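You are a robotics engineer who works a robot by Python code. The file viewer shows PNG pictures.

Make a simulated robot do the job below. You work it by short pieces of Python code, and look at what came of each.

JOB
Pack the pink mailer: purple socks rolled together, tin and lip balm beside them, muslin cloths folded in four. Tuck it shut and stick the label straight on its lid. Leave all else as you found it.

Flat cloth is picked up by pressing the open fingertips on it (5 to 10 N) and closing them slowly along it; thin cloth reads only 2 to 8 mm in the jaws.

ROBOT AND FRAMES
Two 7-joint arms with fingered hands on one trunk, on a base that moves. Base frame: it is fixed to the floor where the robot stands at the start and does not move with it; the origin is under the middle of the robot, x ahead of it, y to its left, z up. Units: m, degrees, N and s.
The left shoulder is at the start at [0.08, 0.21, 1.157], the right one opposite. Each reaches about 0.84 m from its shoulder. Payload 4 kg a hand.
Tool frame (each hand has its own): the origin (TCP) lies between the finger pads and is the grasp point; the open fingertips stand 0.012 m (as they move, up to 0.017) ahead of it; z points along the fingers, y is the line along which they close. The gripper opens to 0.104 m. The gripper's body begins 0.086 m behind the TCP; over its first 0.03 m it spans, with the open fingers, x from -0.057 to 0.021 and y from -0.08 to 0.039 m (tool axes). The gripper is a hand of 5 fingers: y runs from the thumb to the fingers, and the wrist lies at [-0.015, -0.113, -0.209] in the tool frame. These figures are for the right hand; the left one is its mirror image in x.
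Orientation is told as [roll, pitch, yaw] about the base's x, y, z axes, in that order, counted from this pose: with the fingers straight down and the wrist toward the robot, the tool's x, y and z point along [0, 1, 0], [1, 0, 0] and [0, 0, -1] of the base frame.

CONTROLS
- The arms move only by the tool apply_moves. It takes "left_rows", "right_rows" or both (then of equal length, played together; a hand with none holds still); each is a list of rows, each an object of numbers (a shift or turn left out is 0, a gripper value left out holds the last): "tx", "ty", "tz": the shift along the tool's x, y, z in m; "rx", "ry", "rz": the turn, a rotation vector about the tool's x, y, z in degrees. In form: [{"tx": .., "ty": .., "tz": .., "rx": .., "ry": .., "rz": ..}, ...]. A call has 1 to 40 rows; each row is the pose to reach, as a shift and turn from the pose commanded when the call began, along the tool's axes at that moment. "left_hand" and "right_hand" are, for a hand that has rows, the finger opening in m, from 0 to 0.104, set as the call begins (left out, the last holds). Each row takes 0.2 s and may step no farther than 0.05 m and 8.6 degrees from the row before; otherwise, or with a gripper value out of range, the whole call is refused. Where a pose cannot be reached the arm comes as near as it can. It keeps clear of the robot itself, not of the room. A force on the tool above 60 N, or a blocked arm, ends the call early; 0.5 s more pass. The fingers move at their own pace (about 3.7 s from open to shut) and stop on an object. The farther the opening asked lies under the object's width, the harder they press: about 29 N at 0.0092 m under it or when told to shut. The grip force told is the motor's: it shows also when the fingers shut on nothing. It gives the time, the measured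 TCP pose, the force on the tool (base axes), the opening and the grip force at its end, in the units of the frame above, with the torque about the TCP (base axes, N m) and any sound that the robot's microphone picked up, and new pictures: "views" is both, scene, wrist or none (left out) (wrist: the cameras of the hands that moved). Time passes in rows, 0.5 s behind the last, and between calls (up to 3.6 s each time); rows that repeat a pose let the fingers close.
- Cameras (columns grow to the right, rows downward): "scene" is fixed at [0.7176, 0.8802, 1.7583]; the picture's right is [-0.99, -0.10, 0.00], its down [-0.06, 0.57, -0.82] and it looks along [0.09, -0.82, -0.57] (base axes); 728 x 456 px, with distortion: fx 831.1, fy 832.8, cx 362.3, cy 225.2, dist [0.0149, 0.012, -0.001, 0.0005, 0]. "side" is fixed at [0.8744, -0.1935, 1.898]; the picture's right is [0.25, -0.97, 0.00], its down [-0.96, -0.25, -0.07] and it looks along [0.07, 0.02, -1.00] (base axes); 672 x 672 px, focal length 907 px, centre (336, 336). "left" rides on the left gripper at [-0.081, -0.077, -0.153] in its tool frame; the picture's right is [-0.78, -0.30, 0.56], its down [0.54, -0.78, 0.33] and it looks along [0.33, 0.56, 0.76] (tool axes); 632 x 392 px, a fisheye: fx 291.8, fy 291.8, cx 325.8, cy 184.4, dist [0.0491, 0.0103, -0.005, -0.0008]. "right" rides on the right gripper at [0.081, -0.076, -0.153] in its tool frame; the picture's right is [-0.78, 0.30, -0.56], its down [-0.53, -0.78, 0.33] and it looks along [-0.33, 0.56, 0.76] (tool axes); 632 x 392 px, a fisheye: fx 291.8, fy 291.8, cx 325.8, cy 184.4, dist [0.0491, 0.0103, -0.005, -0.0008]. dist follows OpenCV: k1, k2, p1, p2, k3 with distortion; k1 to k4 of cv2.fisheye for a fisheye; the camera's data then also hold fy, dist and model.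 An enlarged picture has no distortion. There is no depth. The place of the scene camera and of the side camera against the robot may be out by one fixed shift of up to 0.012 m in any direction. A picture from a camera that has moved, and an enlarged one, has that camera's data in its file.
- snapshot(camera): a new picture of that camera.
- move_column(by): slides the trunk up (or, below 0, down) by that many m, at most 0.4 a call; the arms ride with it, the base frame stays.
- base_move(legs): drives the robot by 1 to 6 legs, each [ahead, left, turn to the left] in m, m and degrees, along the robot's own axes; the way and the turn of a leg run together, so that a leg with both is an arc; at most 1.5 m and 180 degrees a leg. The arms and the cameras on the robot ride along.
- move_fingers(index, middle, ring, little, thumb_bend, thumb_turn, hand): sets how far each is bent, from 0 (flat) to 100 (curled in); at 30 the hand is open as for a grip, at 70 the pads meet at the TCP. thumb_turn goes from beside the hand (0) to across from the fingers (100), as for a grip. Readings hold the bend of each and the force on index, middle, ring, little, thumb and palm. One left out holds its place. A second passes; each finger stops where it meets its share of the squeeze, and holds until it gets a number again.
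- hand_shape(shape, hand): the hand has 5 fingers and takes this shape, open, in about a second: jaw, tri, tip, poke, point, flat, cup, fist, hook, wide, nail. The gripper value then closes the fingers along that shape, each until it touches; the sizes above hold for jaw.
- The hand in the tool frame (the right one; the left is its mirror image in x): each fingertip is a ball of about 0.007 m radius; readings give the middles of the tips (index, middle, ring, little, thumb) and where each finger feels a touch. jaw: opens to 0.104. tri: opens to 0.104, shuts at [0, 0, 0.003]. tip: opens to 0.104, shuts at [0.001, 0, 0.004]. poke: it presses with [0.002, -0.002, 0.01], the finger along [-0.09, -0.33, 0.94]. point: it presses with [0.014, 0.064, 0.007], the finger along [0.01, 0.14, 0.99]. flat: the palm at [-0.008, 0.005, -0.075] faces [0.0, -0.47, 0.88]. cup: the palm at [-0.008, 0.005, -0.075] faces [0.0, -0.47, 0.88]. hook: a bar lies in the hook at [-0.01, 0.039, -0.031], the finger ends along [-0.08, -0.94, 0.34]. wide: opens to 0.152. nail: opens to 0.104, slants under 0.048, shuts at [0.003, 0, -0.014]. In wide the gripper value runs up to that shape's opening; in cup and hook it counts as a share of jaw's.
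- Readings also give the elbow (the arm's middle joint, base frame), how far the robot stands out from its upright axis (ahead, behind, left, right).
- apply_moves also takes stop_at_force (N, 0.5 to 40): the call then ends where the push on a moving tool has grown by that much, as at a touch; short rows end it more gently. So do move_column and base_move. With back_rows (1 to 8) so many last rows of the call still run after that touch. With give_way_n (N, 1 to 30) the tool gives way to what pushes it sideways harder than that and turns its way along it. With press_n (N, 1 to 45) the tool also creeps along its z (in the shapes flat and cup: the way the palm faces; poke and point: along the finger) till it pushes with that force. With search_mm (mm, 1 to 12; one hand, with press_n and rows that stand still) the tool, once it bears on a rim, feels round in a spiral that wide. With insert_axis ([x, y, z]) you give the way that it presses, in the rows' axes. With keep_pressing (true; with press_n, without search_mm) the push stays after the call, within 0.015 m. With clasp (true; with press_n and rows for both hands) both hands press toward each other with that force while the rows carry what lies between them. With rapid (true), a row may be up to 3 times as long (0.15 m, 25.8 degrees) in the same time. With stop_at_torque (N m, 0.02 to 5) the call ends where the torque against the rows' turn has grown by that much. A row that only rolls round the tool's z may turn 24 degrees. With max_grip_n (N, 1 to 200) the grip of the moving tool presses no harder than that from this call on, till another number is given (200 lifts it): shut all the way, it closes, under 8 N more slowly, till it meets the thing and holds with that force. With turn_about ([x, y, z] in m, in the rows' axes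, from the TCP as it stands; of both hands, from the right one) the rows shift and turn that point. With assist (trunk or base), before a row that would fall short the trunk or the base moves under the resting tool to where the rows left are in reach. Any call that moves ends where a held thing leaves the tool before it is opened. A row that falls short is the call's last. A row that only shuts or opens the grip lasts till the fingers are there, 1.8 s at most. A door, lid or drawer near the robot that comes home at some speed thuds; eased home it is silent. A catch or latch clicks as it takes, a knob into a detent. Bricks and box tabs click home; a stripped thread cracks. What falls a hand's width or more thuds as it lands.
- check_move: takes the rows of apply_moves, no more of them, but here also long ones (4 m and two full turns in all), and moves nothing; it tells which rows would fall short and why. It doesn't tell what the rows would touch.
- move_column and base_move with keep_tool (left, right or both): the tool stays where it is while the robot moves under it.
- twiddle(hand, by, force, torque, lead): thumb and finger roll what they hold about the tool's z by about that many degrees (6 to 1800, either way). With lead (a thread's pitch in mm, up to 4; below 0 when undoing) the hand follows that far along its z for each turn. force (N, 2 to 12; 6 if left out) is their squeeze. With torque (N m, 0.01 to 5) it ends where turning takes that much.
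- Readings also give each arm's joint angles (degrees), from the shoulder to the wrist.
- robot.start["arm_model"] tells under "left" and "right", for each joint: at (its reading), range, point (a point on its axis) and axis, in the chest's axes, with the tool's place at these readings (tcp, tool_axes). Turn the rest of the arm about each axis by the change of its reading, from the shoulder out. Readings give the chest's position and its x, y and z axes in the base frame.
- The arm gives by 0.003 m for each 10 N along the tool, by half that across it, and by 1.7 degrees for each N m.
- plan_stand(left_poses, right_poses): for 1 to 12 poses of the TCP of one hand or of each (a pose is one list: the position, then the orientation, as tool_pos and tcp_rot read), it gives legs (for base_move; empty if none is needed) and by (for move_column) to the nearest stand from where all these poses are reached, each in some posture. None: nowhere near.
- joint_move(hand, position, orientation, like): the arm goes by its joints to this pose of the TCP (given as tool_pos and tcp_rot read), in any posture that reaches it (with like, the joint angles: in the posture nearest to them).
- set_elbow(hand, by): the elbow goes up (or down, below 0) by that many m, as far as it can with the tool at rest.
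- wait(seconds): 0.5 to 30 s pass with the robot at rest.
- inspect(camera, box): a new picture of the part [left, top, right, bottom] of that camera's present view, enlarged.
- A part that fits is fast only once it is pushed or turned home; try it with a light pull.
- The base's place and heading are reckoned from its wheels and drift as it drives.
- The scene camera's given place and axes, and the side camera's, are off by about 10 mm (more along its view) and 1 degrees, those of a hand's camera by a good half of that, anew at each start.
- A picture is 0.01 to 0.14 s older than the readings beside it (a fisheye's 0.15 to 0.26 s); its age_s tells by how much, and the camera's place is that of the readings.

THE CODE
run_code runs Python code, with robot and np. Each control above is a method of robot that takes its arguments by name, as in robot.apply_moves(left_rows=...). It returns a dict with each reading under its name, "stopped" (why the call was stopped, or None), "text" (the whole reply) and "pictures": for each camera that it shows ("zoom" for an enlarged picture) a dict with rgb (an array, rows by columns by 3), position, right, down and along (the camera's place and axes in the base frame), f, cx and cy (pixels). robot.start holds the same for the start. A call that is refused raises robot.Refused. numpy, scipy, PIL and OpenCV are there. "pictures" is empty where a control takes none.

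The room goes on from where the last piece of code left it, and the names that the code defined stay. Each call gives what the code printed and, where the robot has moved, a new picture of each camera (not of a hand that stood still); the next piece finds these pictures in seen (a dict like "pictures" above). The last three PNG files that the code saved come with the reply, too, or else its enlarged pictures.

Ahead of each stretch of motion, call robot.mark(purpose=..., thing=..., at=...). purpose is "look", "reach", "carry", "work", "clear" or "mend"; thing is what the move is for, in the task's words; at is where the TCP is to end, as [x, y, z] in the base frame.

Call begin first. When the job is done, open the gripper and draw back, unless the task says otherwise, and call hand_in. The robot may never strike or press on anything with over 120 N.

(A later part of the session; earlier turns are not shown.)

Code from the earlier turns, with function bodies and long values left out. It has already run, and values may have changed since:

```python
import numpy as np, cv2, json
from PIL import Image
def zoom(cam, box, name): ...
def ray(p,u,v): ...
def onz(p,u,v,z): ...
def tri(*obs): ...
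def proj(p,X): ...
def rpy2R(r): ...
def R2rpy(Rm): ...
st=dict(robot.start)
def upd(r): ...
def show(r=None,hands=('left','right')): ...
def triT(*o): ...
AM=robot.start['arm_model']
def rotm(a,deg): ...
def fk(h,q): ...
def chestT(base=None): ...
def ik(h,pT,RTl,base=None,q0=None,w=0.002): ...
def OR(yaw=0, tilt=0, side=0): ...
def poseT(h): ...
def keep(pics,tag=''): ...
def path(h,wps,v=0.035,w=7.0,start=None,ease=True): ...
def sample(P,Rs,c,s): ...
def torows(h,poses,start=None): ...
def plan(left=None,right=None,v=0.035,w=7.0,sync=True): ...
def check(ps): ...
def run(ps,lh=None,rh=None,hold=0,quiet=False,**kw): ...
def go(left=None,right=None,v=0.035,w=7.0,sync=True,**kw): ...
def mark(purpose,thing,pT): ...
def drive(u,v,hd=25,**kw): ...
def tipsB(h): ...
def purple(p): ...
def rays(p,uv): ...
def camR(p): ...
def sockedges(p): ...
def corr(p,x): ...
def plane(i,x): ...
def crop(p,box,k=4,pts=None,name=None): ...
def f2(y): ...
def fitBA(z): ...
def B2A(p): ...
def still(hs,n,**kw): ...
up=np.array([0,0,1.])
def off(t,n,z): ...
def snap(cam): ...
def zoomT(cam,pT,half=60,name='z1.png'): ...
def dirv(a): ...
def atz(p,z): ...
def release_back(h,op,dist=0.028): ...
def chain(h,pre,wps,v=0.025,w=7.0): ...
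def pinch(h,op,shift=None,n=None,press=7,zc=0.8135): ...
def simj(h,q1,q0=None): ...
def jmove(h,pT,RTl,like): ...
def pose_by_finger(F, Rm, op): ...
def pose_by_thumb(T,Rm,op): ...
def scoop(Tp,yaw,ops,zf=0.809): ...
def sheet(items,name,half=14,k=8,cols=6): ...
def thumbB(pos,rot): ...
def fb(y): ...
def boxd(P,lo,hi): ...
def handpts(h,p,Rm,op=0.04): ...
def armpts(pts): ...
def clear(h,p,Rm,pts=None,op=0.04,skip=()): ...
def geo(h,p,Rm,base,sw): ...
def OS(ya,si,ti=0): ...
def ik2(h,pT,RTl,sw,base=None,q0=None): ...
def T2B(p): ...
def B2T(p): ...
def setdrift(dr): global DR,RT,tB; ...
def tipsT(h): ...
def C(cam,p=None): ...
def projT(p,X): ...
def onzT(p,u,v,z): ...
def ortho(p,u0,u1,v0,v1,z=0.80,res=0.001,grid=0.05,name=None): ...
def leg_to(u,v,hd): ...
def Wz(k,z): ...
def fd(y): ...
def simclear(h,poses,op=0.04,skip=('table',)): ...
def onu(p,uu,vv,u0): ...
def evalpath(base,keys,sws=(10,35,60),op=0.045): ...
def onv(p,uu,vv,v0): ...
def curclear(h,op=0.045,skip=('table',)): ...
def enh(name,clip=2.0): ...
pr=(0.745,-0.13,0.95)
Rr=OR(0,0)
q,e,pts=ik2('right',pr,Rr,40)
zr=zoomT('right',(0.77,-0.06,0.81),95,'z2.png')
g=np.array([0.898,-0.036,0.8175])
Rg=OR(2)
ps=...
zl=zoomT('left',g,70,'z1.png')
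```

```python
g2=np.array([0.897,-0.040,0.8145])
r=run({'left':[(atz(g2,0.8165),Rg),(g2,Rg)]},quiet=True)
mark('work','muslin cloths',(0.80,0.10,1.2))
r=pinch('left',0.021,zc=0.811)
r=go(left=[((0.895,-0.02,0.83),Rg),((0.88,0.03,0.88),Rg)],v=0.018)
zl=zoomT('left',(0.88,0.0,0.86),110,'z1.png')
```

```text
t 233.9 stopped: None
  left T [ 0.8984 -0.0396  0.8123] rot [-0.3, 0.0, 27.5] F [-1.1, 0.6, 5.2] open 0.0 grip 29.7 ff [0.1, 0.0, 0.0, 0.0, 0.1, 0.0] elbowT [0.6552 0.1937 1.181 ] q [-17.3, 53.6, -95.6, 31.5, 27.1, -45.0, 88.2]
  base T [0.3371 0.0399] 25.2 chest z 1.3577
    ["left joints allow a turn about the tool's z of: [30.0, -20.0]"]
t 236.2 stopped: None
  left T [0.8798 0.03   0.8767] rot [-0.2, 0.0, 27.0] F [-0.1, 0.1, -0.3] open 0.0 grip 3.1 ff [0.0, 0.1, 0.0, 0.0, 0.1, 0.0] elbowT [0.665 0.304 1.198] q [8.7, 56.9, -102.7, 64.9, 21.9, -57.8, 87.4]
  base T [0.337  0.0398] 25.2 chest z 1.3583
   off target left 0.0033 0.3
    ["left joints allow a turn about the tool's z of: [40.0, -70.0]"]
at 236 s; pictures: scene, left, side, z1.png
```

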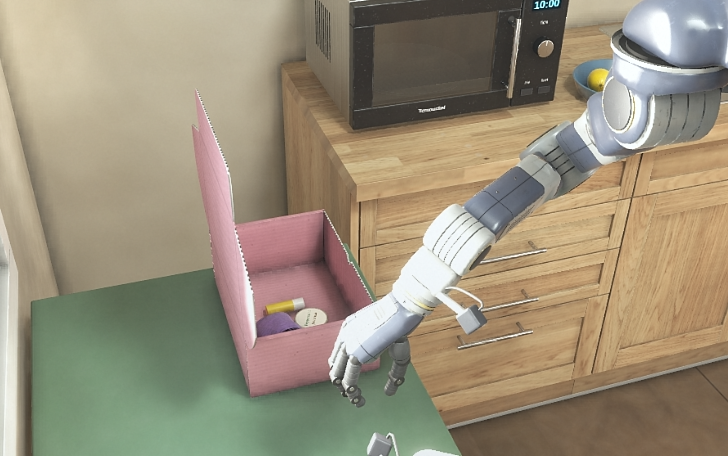

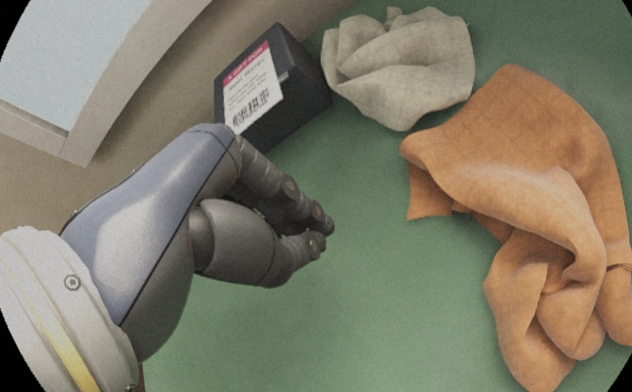

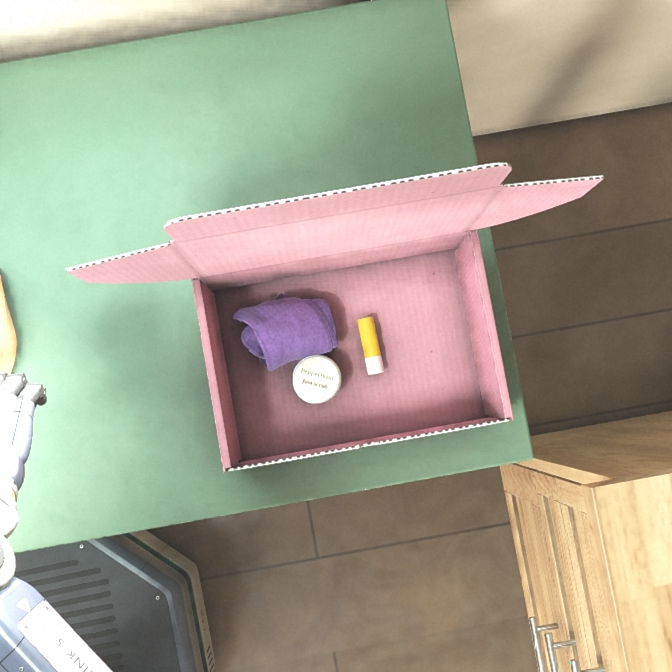

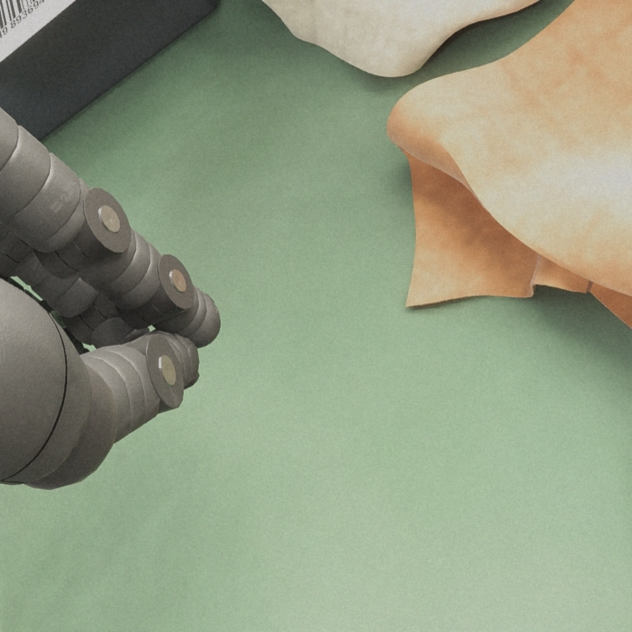

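```python
Lc=snap('left'); Rc=snap('right')
ortho(Lc,0.82,0.98,-0.12,0.04,z=0.801,res=0.00025,grid=0.02,name='o1.png')
print(onzT(zl,406,307,0.801),onzT(zl,410,160,0.801),onzT(zl,533,296,0.801),st['left_fingertips'])
```

```text
[ 0.8861 -0.0131  0.801 ] [ 0.9315 -0.037   0.801 ] [ 0.871  -0.0478  0.801 ] [[-0.0067, 0.003, 0.0039], [0.012, 0.0034, 0.0029], [0.0282, 0.0035, -0.0001], [0.0429, 0.0049, -0.0118], [0.0021, -0.003, 0.0016]]
at 236 s; pictures: o1.png
```

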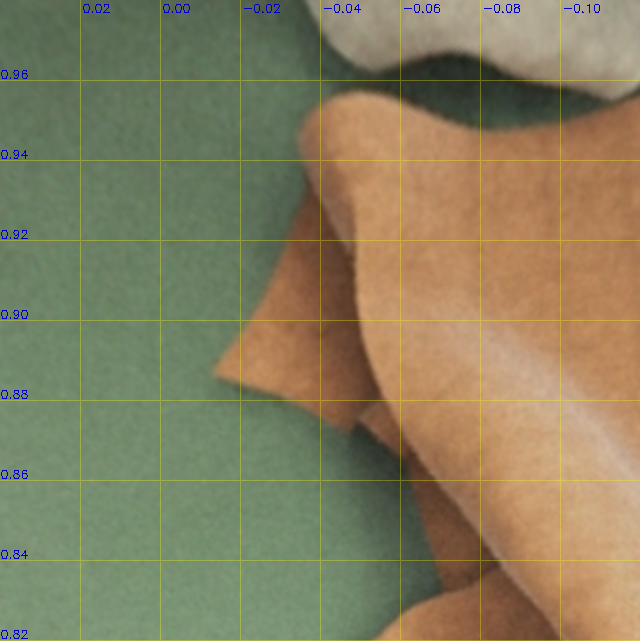

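```python
Rd=OR(18,13); T0=np.array([0.896,-0.034,0.812]); dd=dirv(112)
mark('mend','muslin cloths',(0.885,0.0,0.812))
pz=pose_by_thumb(T0,Rd,0.03)
r=go(left=[(pz[0]+[-0.004,0.012,0.025],Rd),(pz[0],Rd)],v=0.016,lh=0.03,quiet=True)
r=still(('left',),4,press_n=5,quiet=True); print(st['left_wrist_force'],tipsT('left')[4])
p,Rm=poseT('left')
r=run({'left':[(p+dd*s,Rm) for s in(0.006,0.016,0.027,0.038,0.048,0.055)]},press_n=5)
p,Rm=poseT('left')
r=go(left=[(p+up*0.018,OR(18,6))],v=0.012,lh=0.04)
Lc=snap('left'); ortho(Lc,0.80,0.96,-0.08,0.08,z=0.801,res=0.00025,grid=0.02,name='o1.png')
```

```text
[-2.4, -0.8, 5.4] [ 0.896  -0.0351  0.8102]
t 240.9 stopped: None
  left T [0.8967 0.0219 0.8178] rot [0.2, -12.9, 42.8] F [0.9, -2.0, 6.6] open 0.0295 grip 0.0 ff [0.0, 0.1, 0.0, 0.0, 0.1, 0.1] elbowT [0.642 0.222 1.16 ] q [-11.4, 48.2, -97.1, 40.5, 5.1, -62.1, 113.0]
  base T [0.337  0.0398] 25.2 chest z 1.3584
    ["left joints allow a turn about the tool's z of: [130.0, -30.0]"]
t 241.9 stopped: None
  left T [0.8954 0.0236 0.8326] rot [0.0, -6.1, 43.3] F [-1.4, -1.3, -0.8] open 0.0413 grip 0.0 ff [0.1, 0.0, 0.0, 0.1, 0.0, 0.1] elbowT [0.6492 0.2396 1.167 ] q [-6.5, 50.1, -94.2, 46.0, 11.7, -62.6, 104.5]
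  base T [0.3371 0.0399] 25.2 chest z 1.3583
   off target left 0.0039 0.2
    ["left joints allow a turn about the tool's z of: [70.0, -40.0]"]
at 242 s; pictures: scene, left, side, o1.png
```

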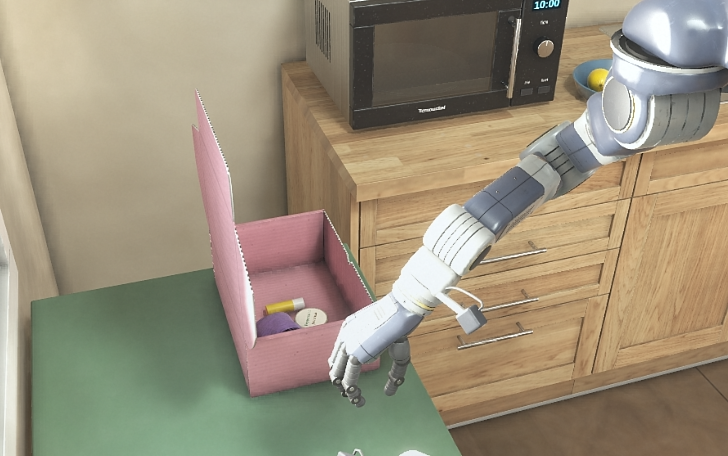

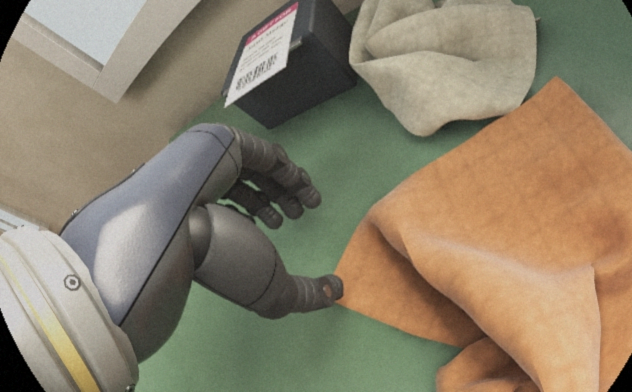

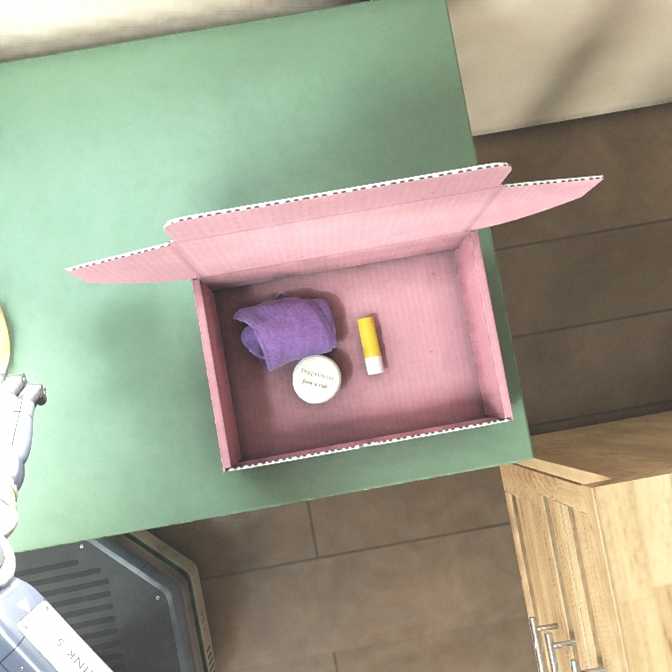

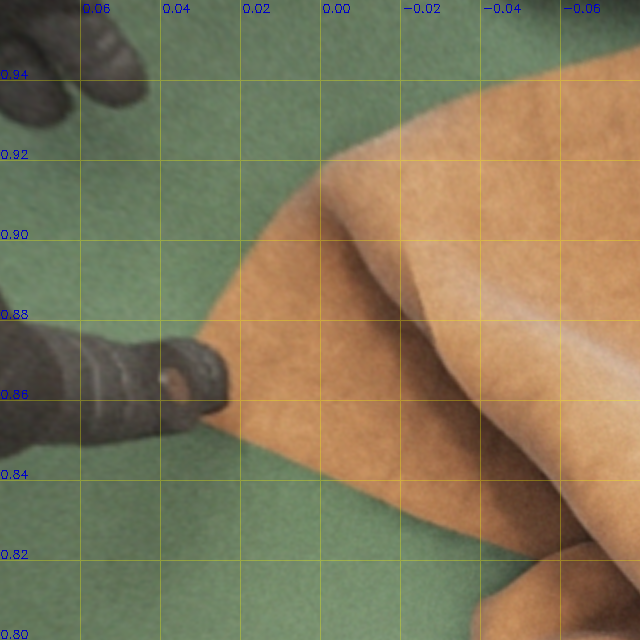

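```python
zl=zoomT('left',(0.94,-0.14,0.81),80,'z1.png'); zr=zoomT('right',(0.90,-0.09,0.81),85,'z2.png')
a=ortho(snap('left'),0.70,1.02,-0.22,0.08,z=0.803,res=0.0006); b=ortho(snap('right'),0.70,1.02,-0.22,0.08,z=0.803,res=0.0006)
Image.fromarray(np.hstack([a,b])).save('o1.png')
```

```text
at 242 s; pictures: z1.png, z2.png, o1.png
```

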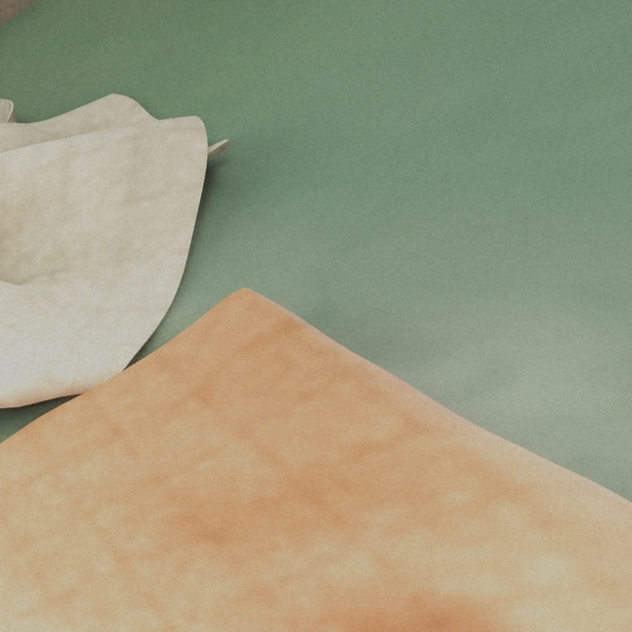

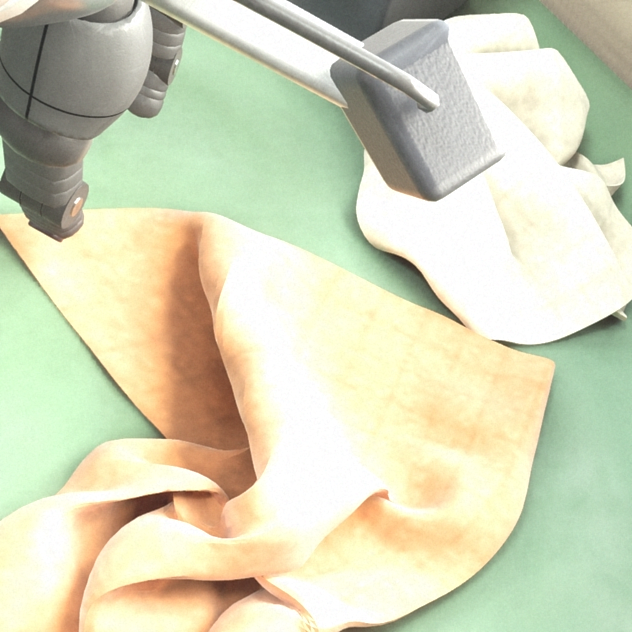

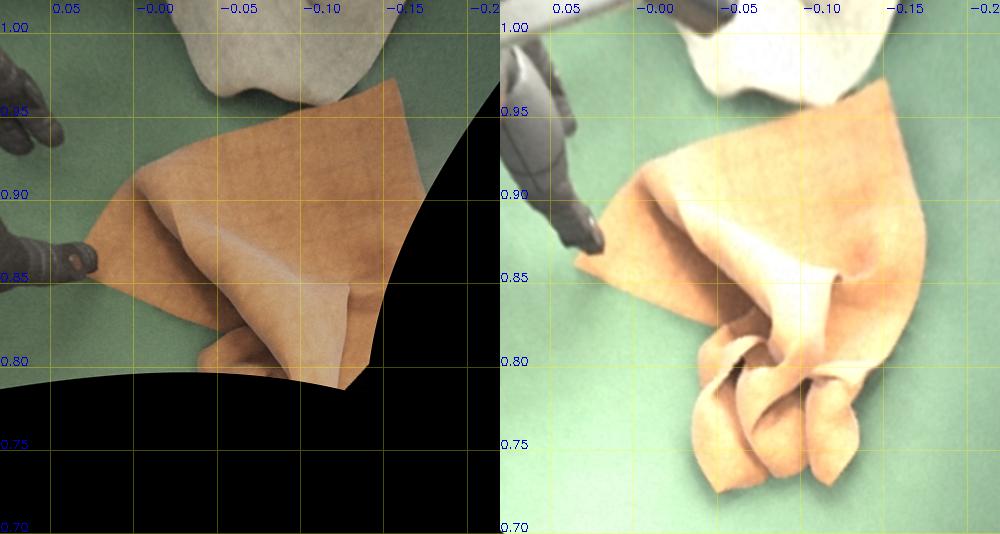

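```python
g=np.array([0.8725,0.001,0.8165]); Rg=OR(18)
mark('work','muslin cloths',g)
r=go(left=[(atz(g,0.83),Rg),(g,Rg)],v=0.012,lh=0.036,quiet=True)
zl=zoomT('left',g,80,'z1.png')
r=pinch('left',0.036,zc=0.811); print(st['left_fingertips'])
zl=zoomT('left',g,80,'z2.png'); zr=zoomT('right',g,45,'z3.png')
```

```text
t 245.7 stopped: stopped in row 2 (left hand): the held thing left the tool; the commanded pose is now the measured one
  left T [0.8727 0.0002 0.8123] rot [0.0, 0.0, 43.3] F [-1.9, -1.5, 8.1] open 0.007 grip 0.0 ff [0.0, 0.0, 0.0, 0.0, 1.7, 0.0] elbowT [0.6429 0.2193 1.162 ] q [-11.8, 49.0, -89.6, 40.8, 17.3, -60.1, 100.6]
  base T [0.337  0.0398] 25.2 chest z 1.3585
    ["left joints allow a turn about the tool's z of: [60.0, -30.0]", 'stopped in row 2 (left hand): the held thing left the tool; the commanded pose is now the measured one']
[[-0.0064, 0.0115, 0.0034], [0.011, 0.0093, 0.0036], [0.0282, 0.009, 0.0003], [0.0427, 0.0101, -0.0119], [-0.0001, -0.0084, 0.0026]]
at 246 s; pictures: scene, left, side, z1.png, z2.png, z3.png
```

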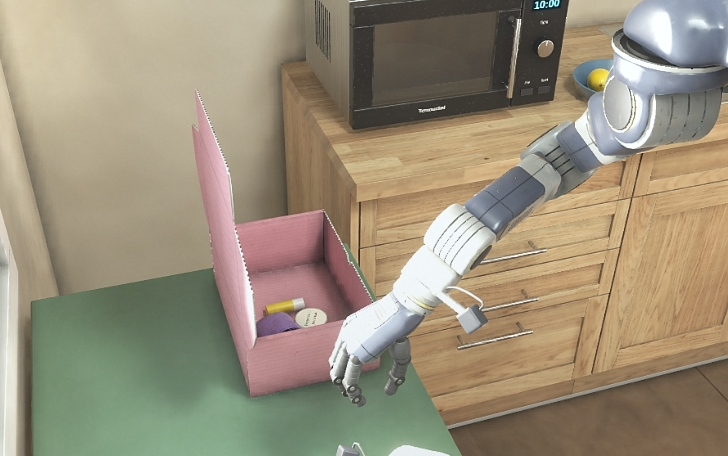

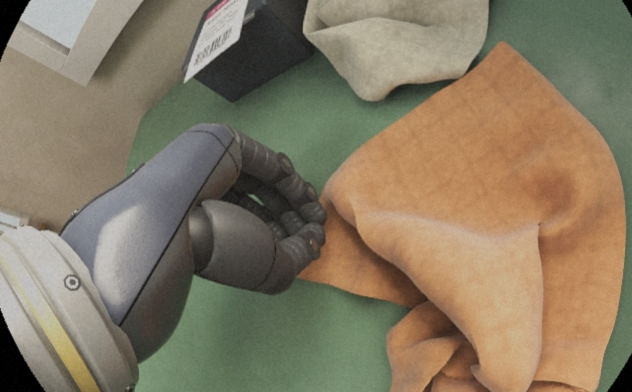

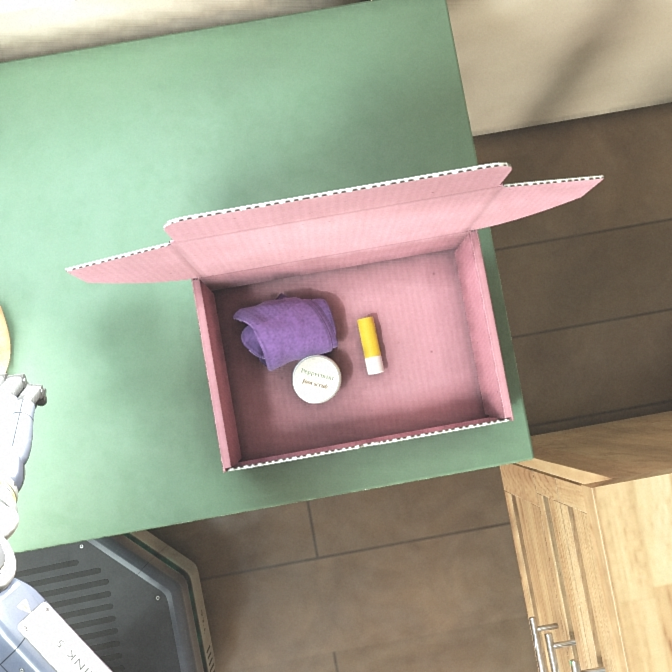

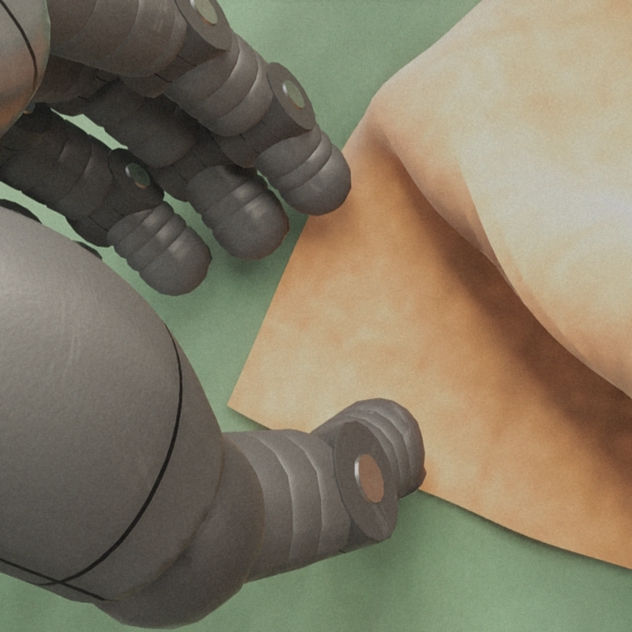

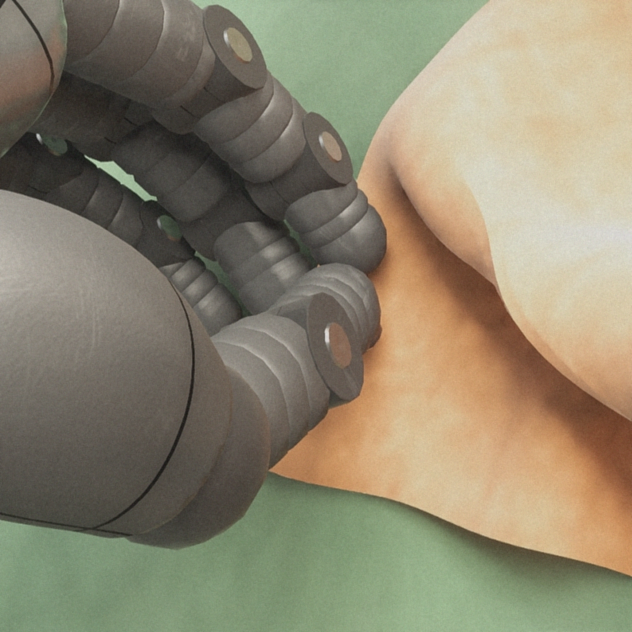

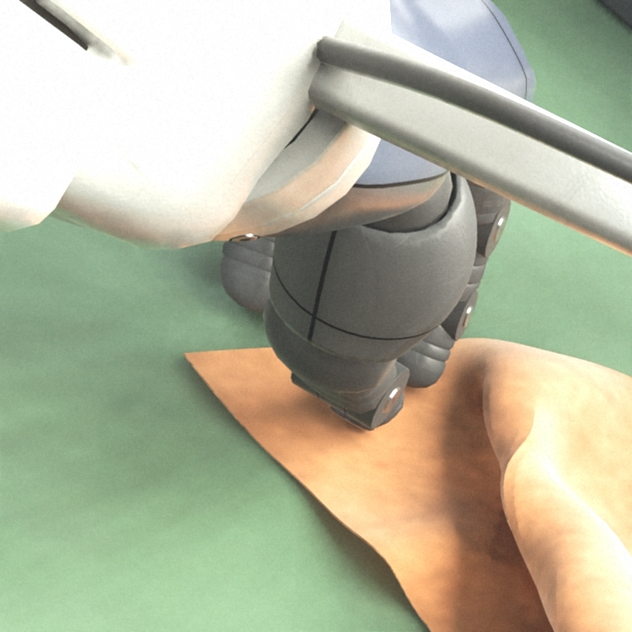

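```python
mark('mend','muslin cloths',(0.86,0.05,0.812))
p,Rm=poseT('left'); dd=dirv(105)
r=run({'left':[(p+dd*s,Rm) for s in(0.005,0.015,0.027,0.039,0.049,0.055)]},press_n=5)
p,Rm=poseT('left')
r=go(left=[(p+up*0.02,OR(12)),(p+[0,-0.005,0.035],OR(-68))],v=0.015,w=8,lh=0.046)
Lc=snap('left'); ortho(Lc,0.76,0.96,-0.08,0.12,z=0.801,res=0.0003,grid=0.02,name='o1.png')
```

```text
t 247.3 stopped: None
  left T [0.8592 0.053  0.8128] rot [-0.2, 0.0, 43.3] F [-0.4, -2.0, 5.7] open 0.0 grip 28.8 ff [0.0, 0.0, 0.1, 0.0, 0.0, 0.0] elbowT [0.6298 0.2807 1.149 ] q [3.9, 45.3, -94.6, 54.4, 10.9, -62.5, 99.8]
  base T [0.337  0.0398] 25.2 chest z 1.3584
    ["left joints allow a turn about the tool's z of: [70.0, -50.0]"]
t 253.1 stopped: None
  left T [0.8582 0.0494 0.8445] rot [0.0, 0.2, -42.9] F [-1.2, -0.2, -0.3] open 0.047 grip 0.1 ff [0.1, 0.1, 0.0, 0.1, 0.0, 0.1] elbowT [0.5581 0.2857 1.095 ] q [10.4, 31.7, -42.9, 53.6, 52.3, -54.8, -57.2]
  base T [0.337  0.0398] 25.2 chest z 1.3579
   off target left 0.0037 0.2
    ["left joints allow a turn about the tool's z of: [50.0, -150.0]"]
at 253 s; pictures: scene, left, side, o1.png
```

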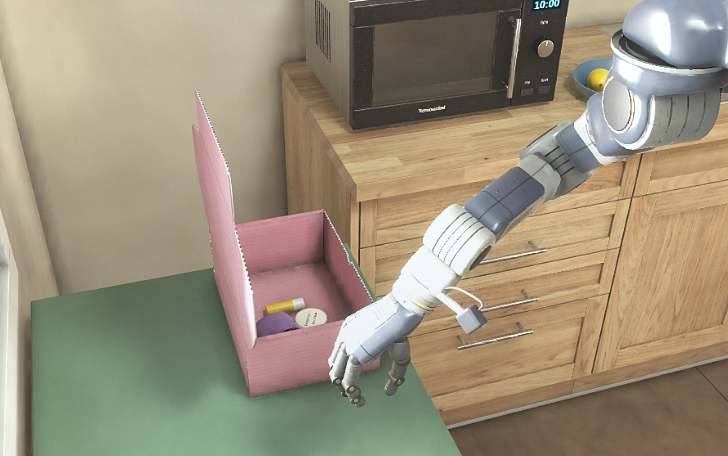

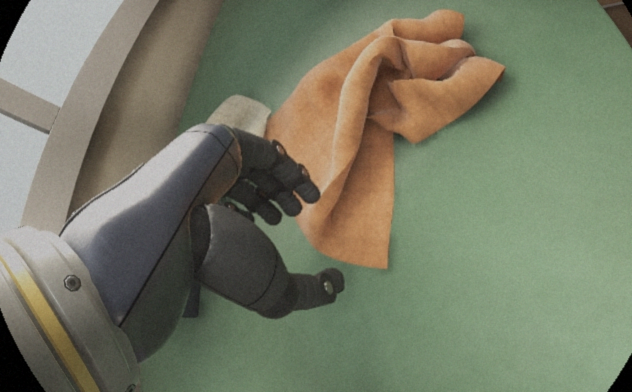

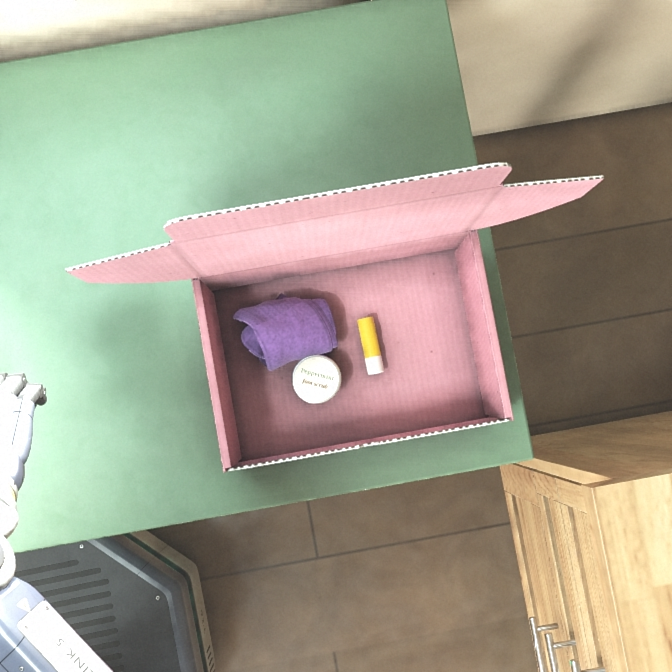

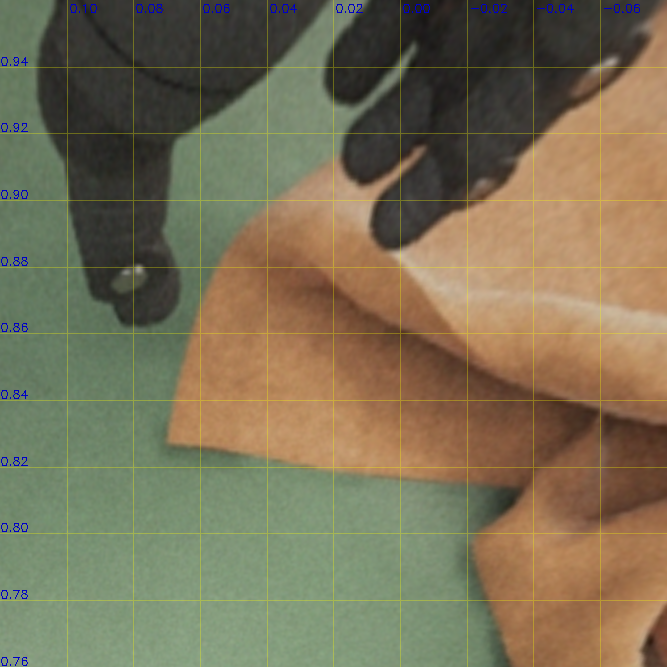

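```python
pl=snap('left'); pr=snap('right')
from PIL import Image
Image.fromarray(pl['rgb']).save('a_left.png'); Image.fromarray(pr['rgb']).save('a_right.png')
```

```text
at 253 s; pictures: a_left.png, a_right.png
```

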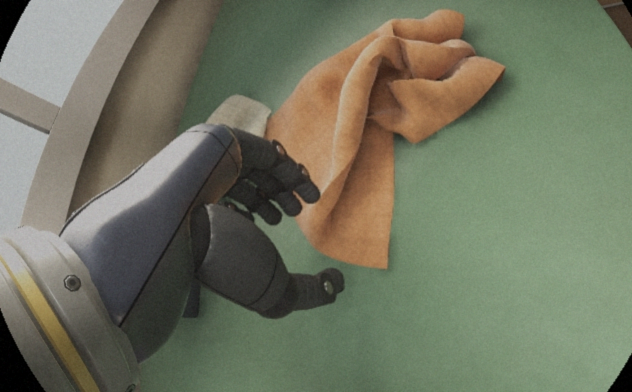

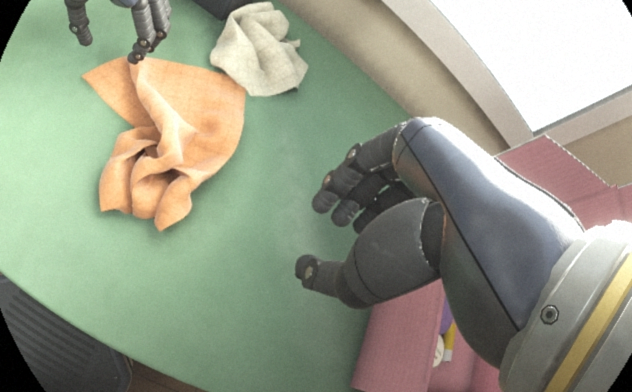

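```python
show()
a=ortho(pl,0.66,1.05,-0.25,0.17,z=0.803,res=0.0006,name='o_l.png')
b=ortho(pr,0.66,1.2,-0.25,0.17,z=0.803,res=0.0006,name='o_r.png')
z=zoomT('right',np.array([0.83,-0.06,0.81]),100,'z1.png')
```

```text
t 253.1 stopped: None
  left T [0.8582 0.0494 0.8445] rot [0.0, 0.2, -42.9] F [-1.2, -0.2, -0.3] open 0.047 grip 0.1 ff [0.1, 0.1, 0.0, 0.1, 0.0, 0.1] elbowT [0.5581 0.2857 1.095 ] q [10.4, 31.7, -42.9, 53.6, 52.3, -54.8, -57.2]
  right T [ 0.7447 -0.2089  0.97  ] rot [-0.2, 0.2, 25.1] F [0.4, -0.4, -0.3] open 0.0272 grip 0.1 ff [0.0, 0.1, 0.0, 0.0, 0.1, 0.0] elbowT [ 0.3832 -0.3923  1.154 ] q [94.5, 45.5, -115.8, 116.7, 18.4, -61.6, 37.2]
  base T [0.337  0.0398] 25.2 chest z 1.3579
at 253 s; pictures: o_l.png, o_r.png, z1.png
```

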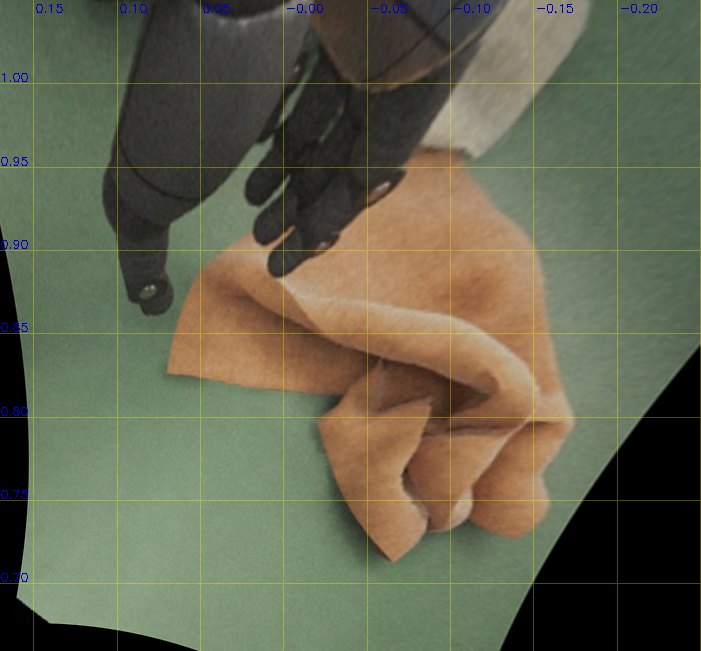

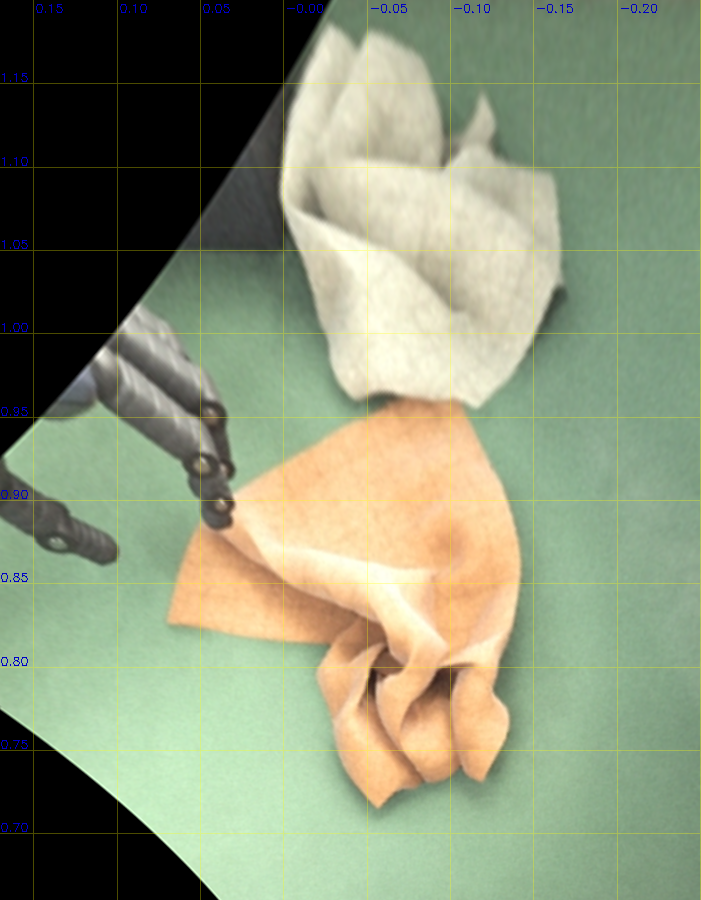

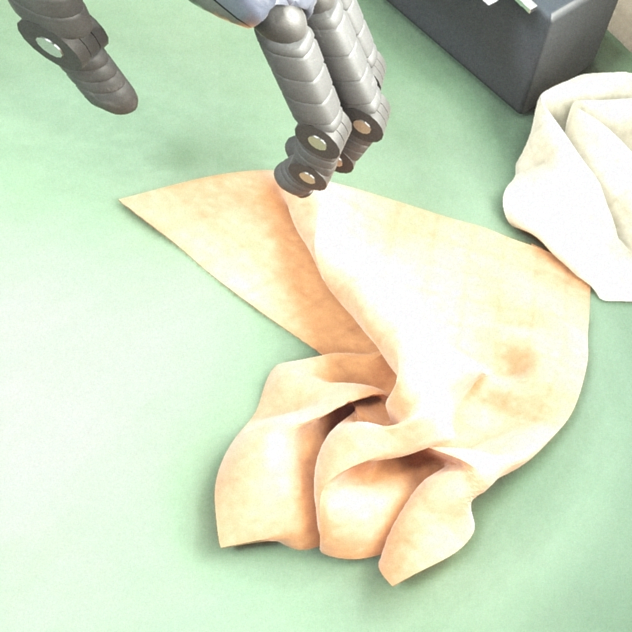

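```python
print(AM['left']['range'])
Rm=OR(-78); op=0.047
pT,_=pose_by_thumb(np.array([0.8365,0.056,0.81]),Rm,op); pT=atz(pT,0.817)
print(pT)
ps=plan(left=[(atz(pT,0.83),Rm),(pT,Rm)],v=0.012,w=5)
print(check(ps))
```

```text
[[-107.0, 107.0], [-66.0, 124.0], [-147.0, 147.0], [2.0, 147.0], [-164.0, 164.0], [-115.0, 115.0], [-172.0, 172.0]]
[0.8428 0.0262 0.817 ]
every row is in reach
left fingertips at the last pose, as now bent (base frame): [[0.762, 0.346, 0.814], [0.776, 0.356, 0.814], [0.789, 0.365, 0.818], [0.803, 0.373, 0.83], [0.73, 0.398, 0.815]]
at 253 s; pictures: scene, side
```

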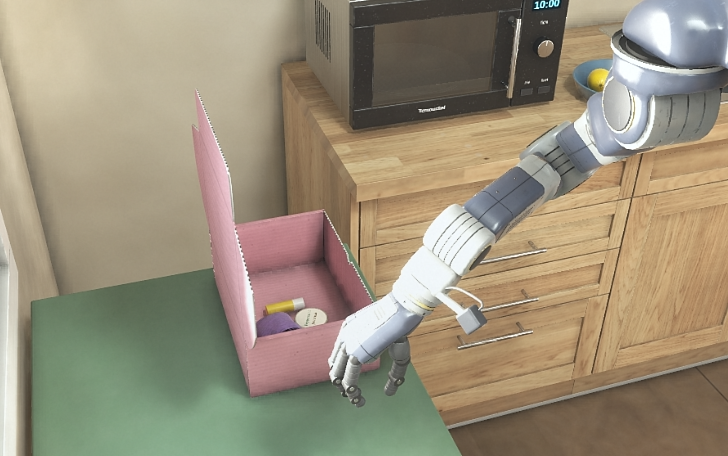

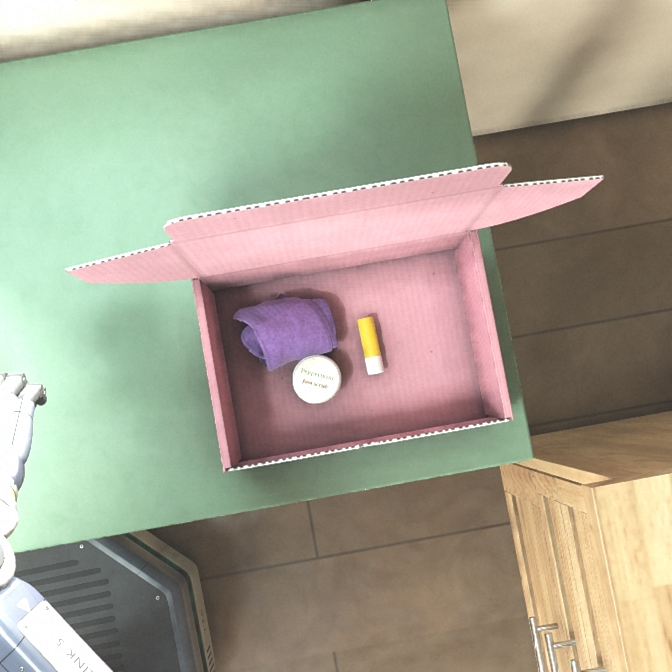

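```python
mark('reach','orange muslin cloth',atz(pT,0.812))
r=run(ps,quiet=True)
r=pinch('left',0.047,press=7)
z=zoomT('left',np.array([0.845,0.026,0.81]),70,'z1.png')
z=zoomT('right',np.array([0.845,0.026,0.81]),55,'z2.png')
```

```text
t 260.3 stopped: None
  left T [0.8444 0.0252 0.813 ] rot [0.2, -0.2, -52.5] F [0.2, 0.5, 7.3] open 0.0 grip 29.3 ff [0.1, 0.0, 0.0, 0.0, 0.1, 0.0] elbowT [0.5728 0.27   1.102 ] q [3.7, 34.3, -42.1, 42.8, 60.6, -52.7, -71.1]
  base T [0.337  0.0398] 25.2 chest z 1.358
    ["left joints allow a turn about the tool's z of: [30.0, -150.0]"]
at 260 s; pictures: scene, left, side, z1.png, z2.png
```

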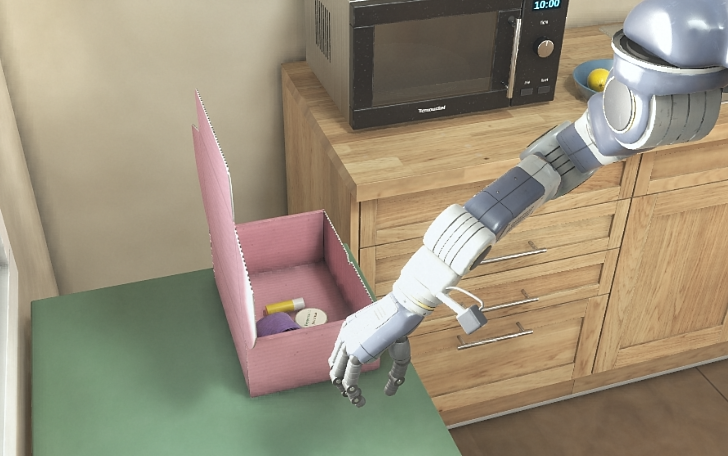

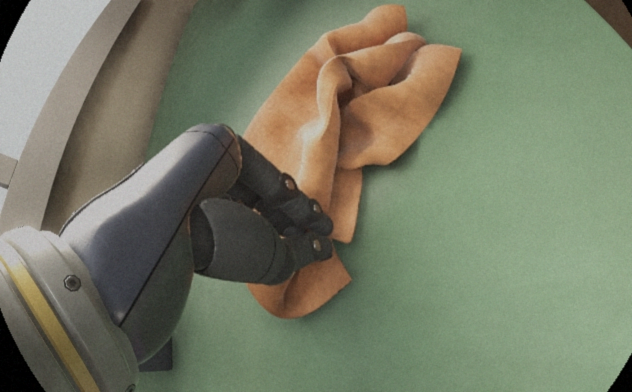

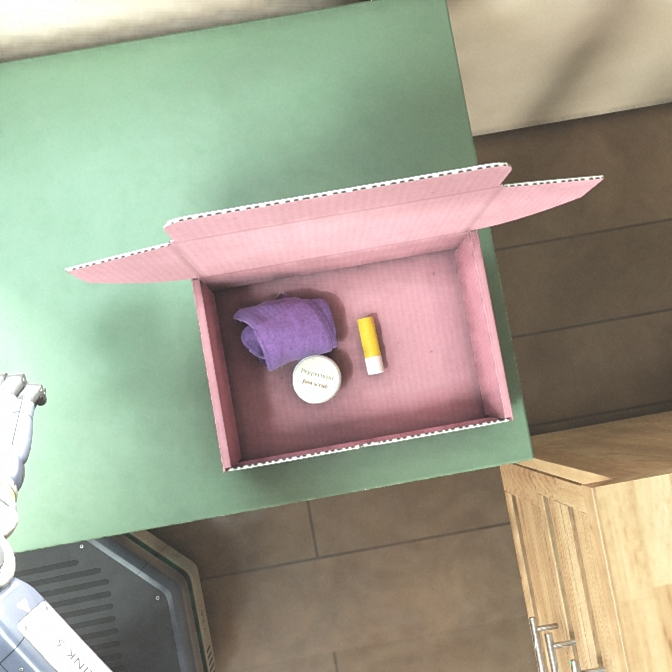

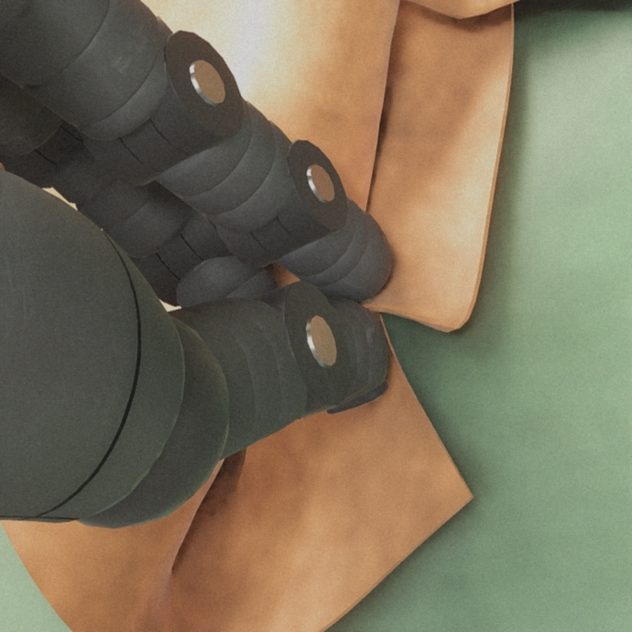

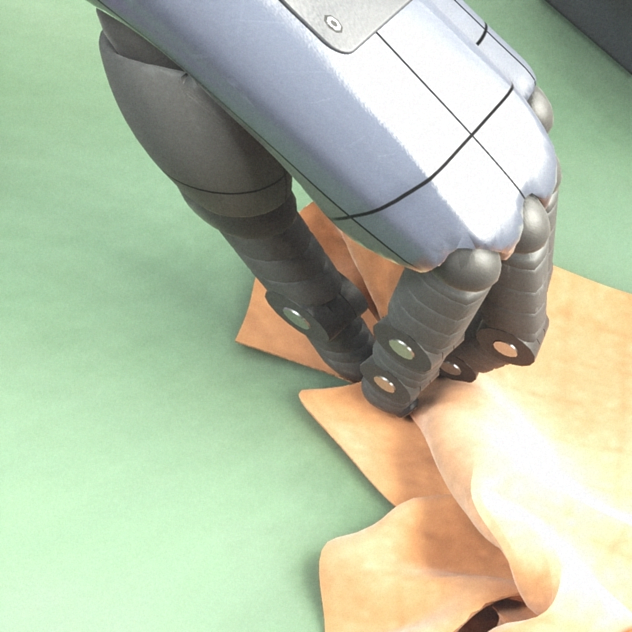

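```python
p0,R0_=poseT('left')
mark('carry','orange muslin cloth',p0+up*0.06)
r=go(left=[(p0+up*0.06,OR(-72))],v=0.015)
z=zoomT('left',p0+up*0.05,90,'z1.png')
z=zoomT('right',p0+up*0.03,70,'z2.png')
```

```text
t 261.8 stopped: None
  left T [0.8436 0.0262 0.8699] rot [-0.2, 0.2, -46.9] F [-0.7, -1.4, -0.7] open 0.0 grip 9.2 ff [0.1, 0.0, 0.0, 0.0, 0.0, 0.0] elbowT [0.5577 0.2826 1.0951] q [9.0, 31.5, -43.1, 59.1, 50.6, -59.4, -54.6]
  base T [0.337  0.0398] 25.2 chest z 1.3579
   off target left 0.0034 0.3
    ["left joints allow a turn about the tool's z of: [50.0, -160.0]"]
at 262 s; pictures: scene, left, side, z1.png, z2.png
```

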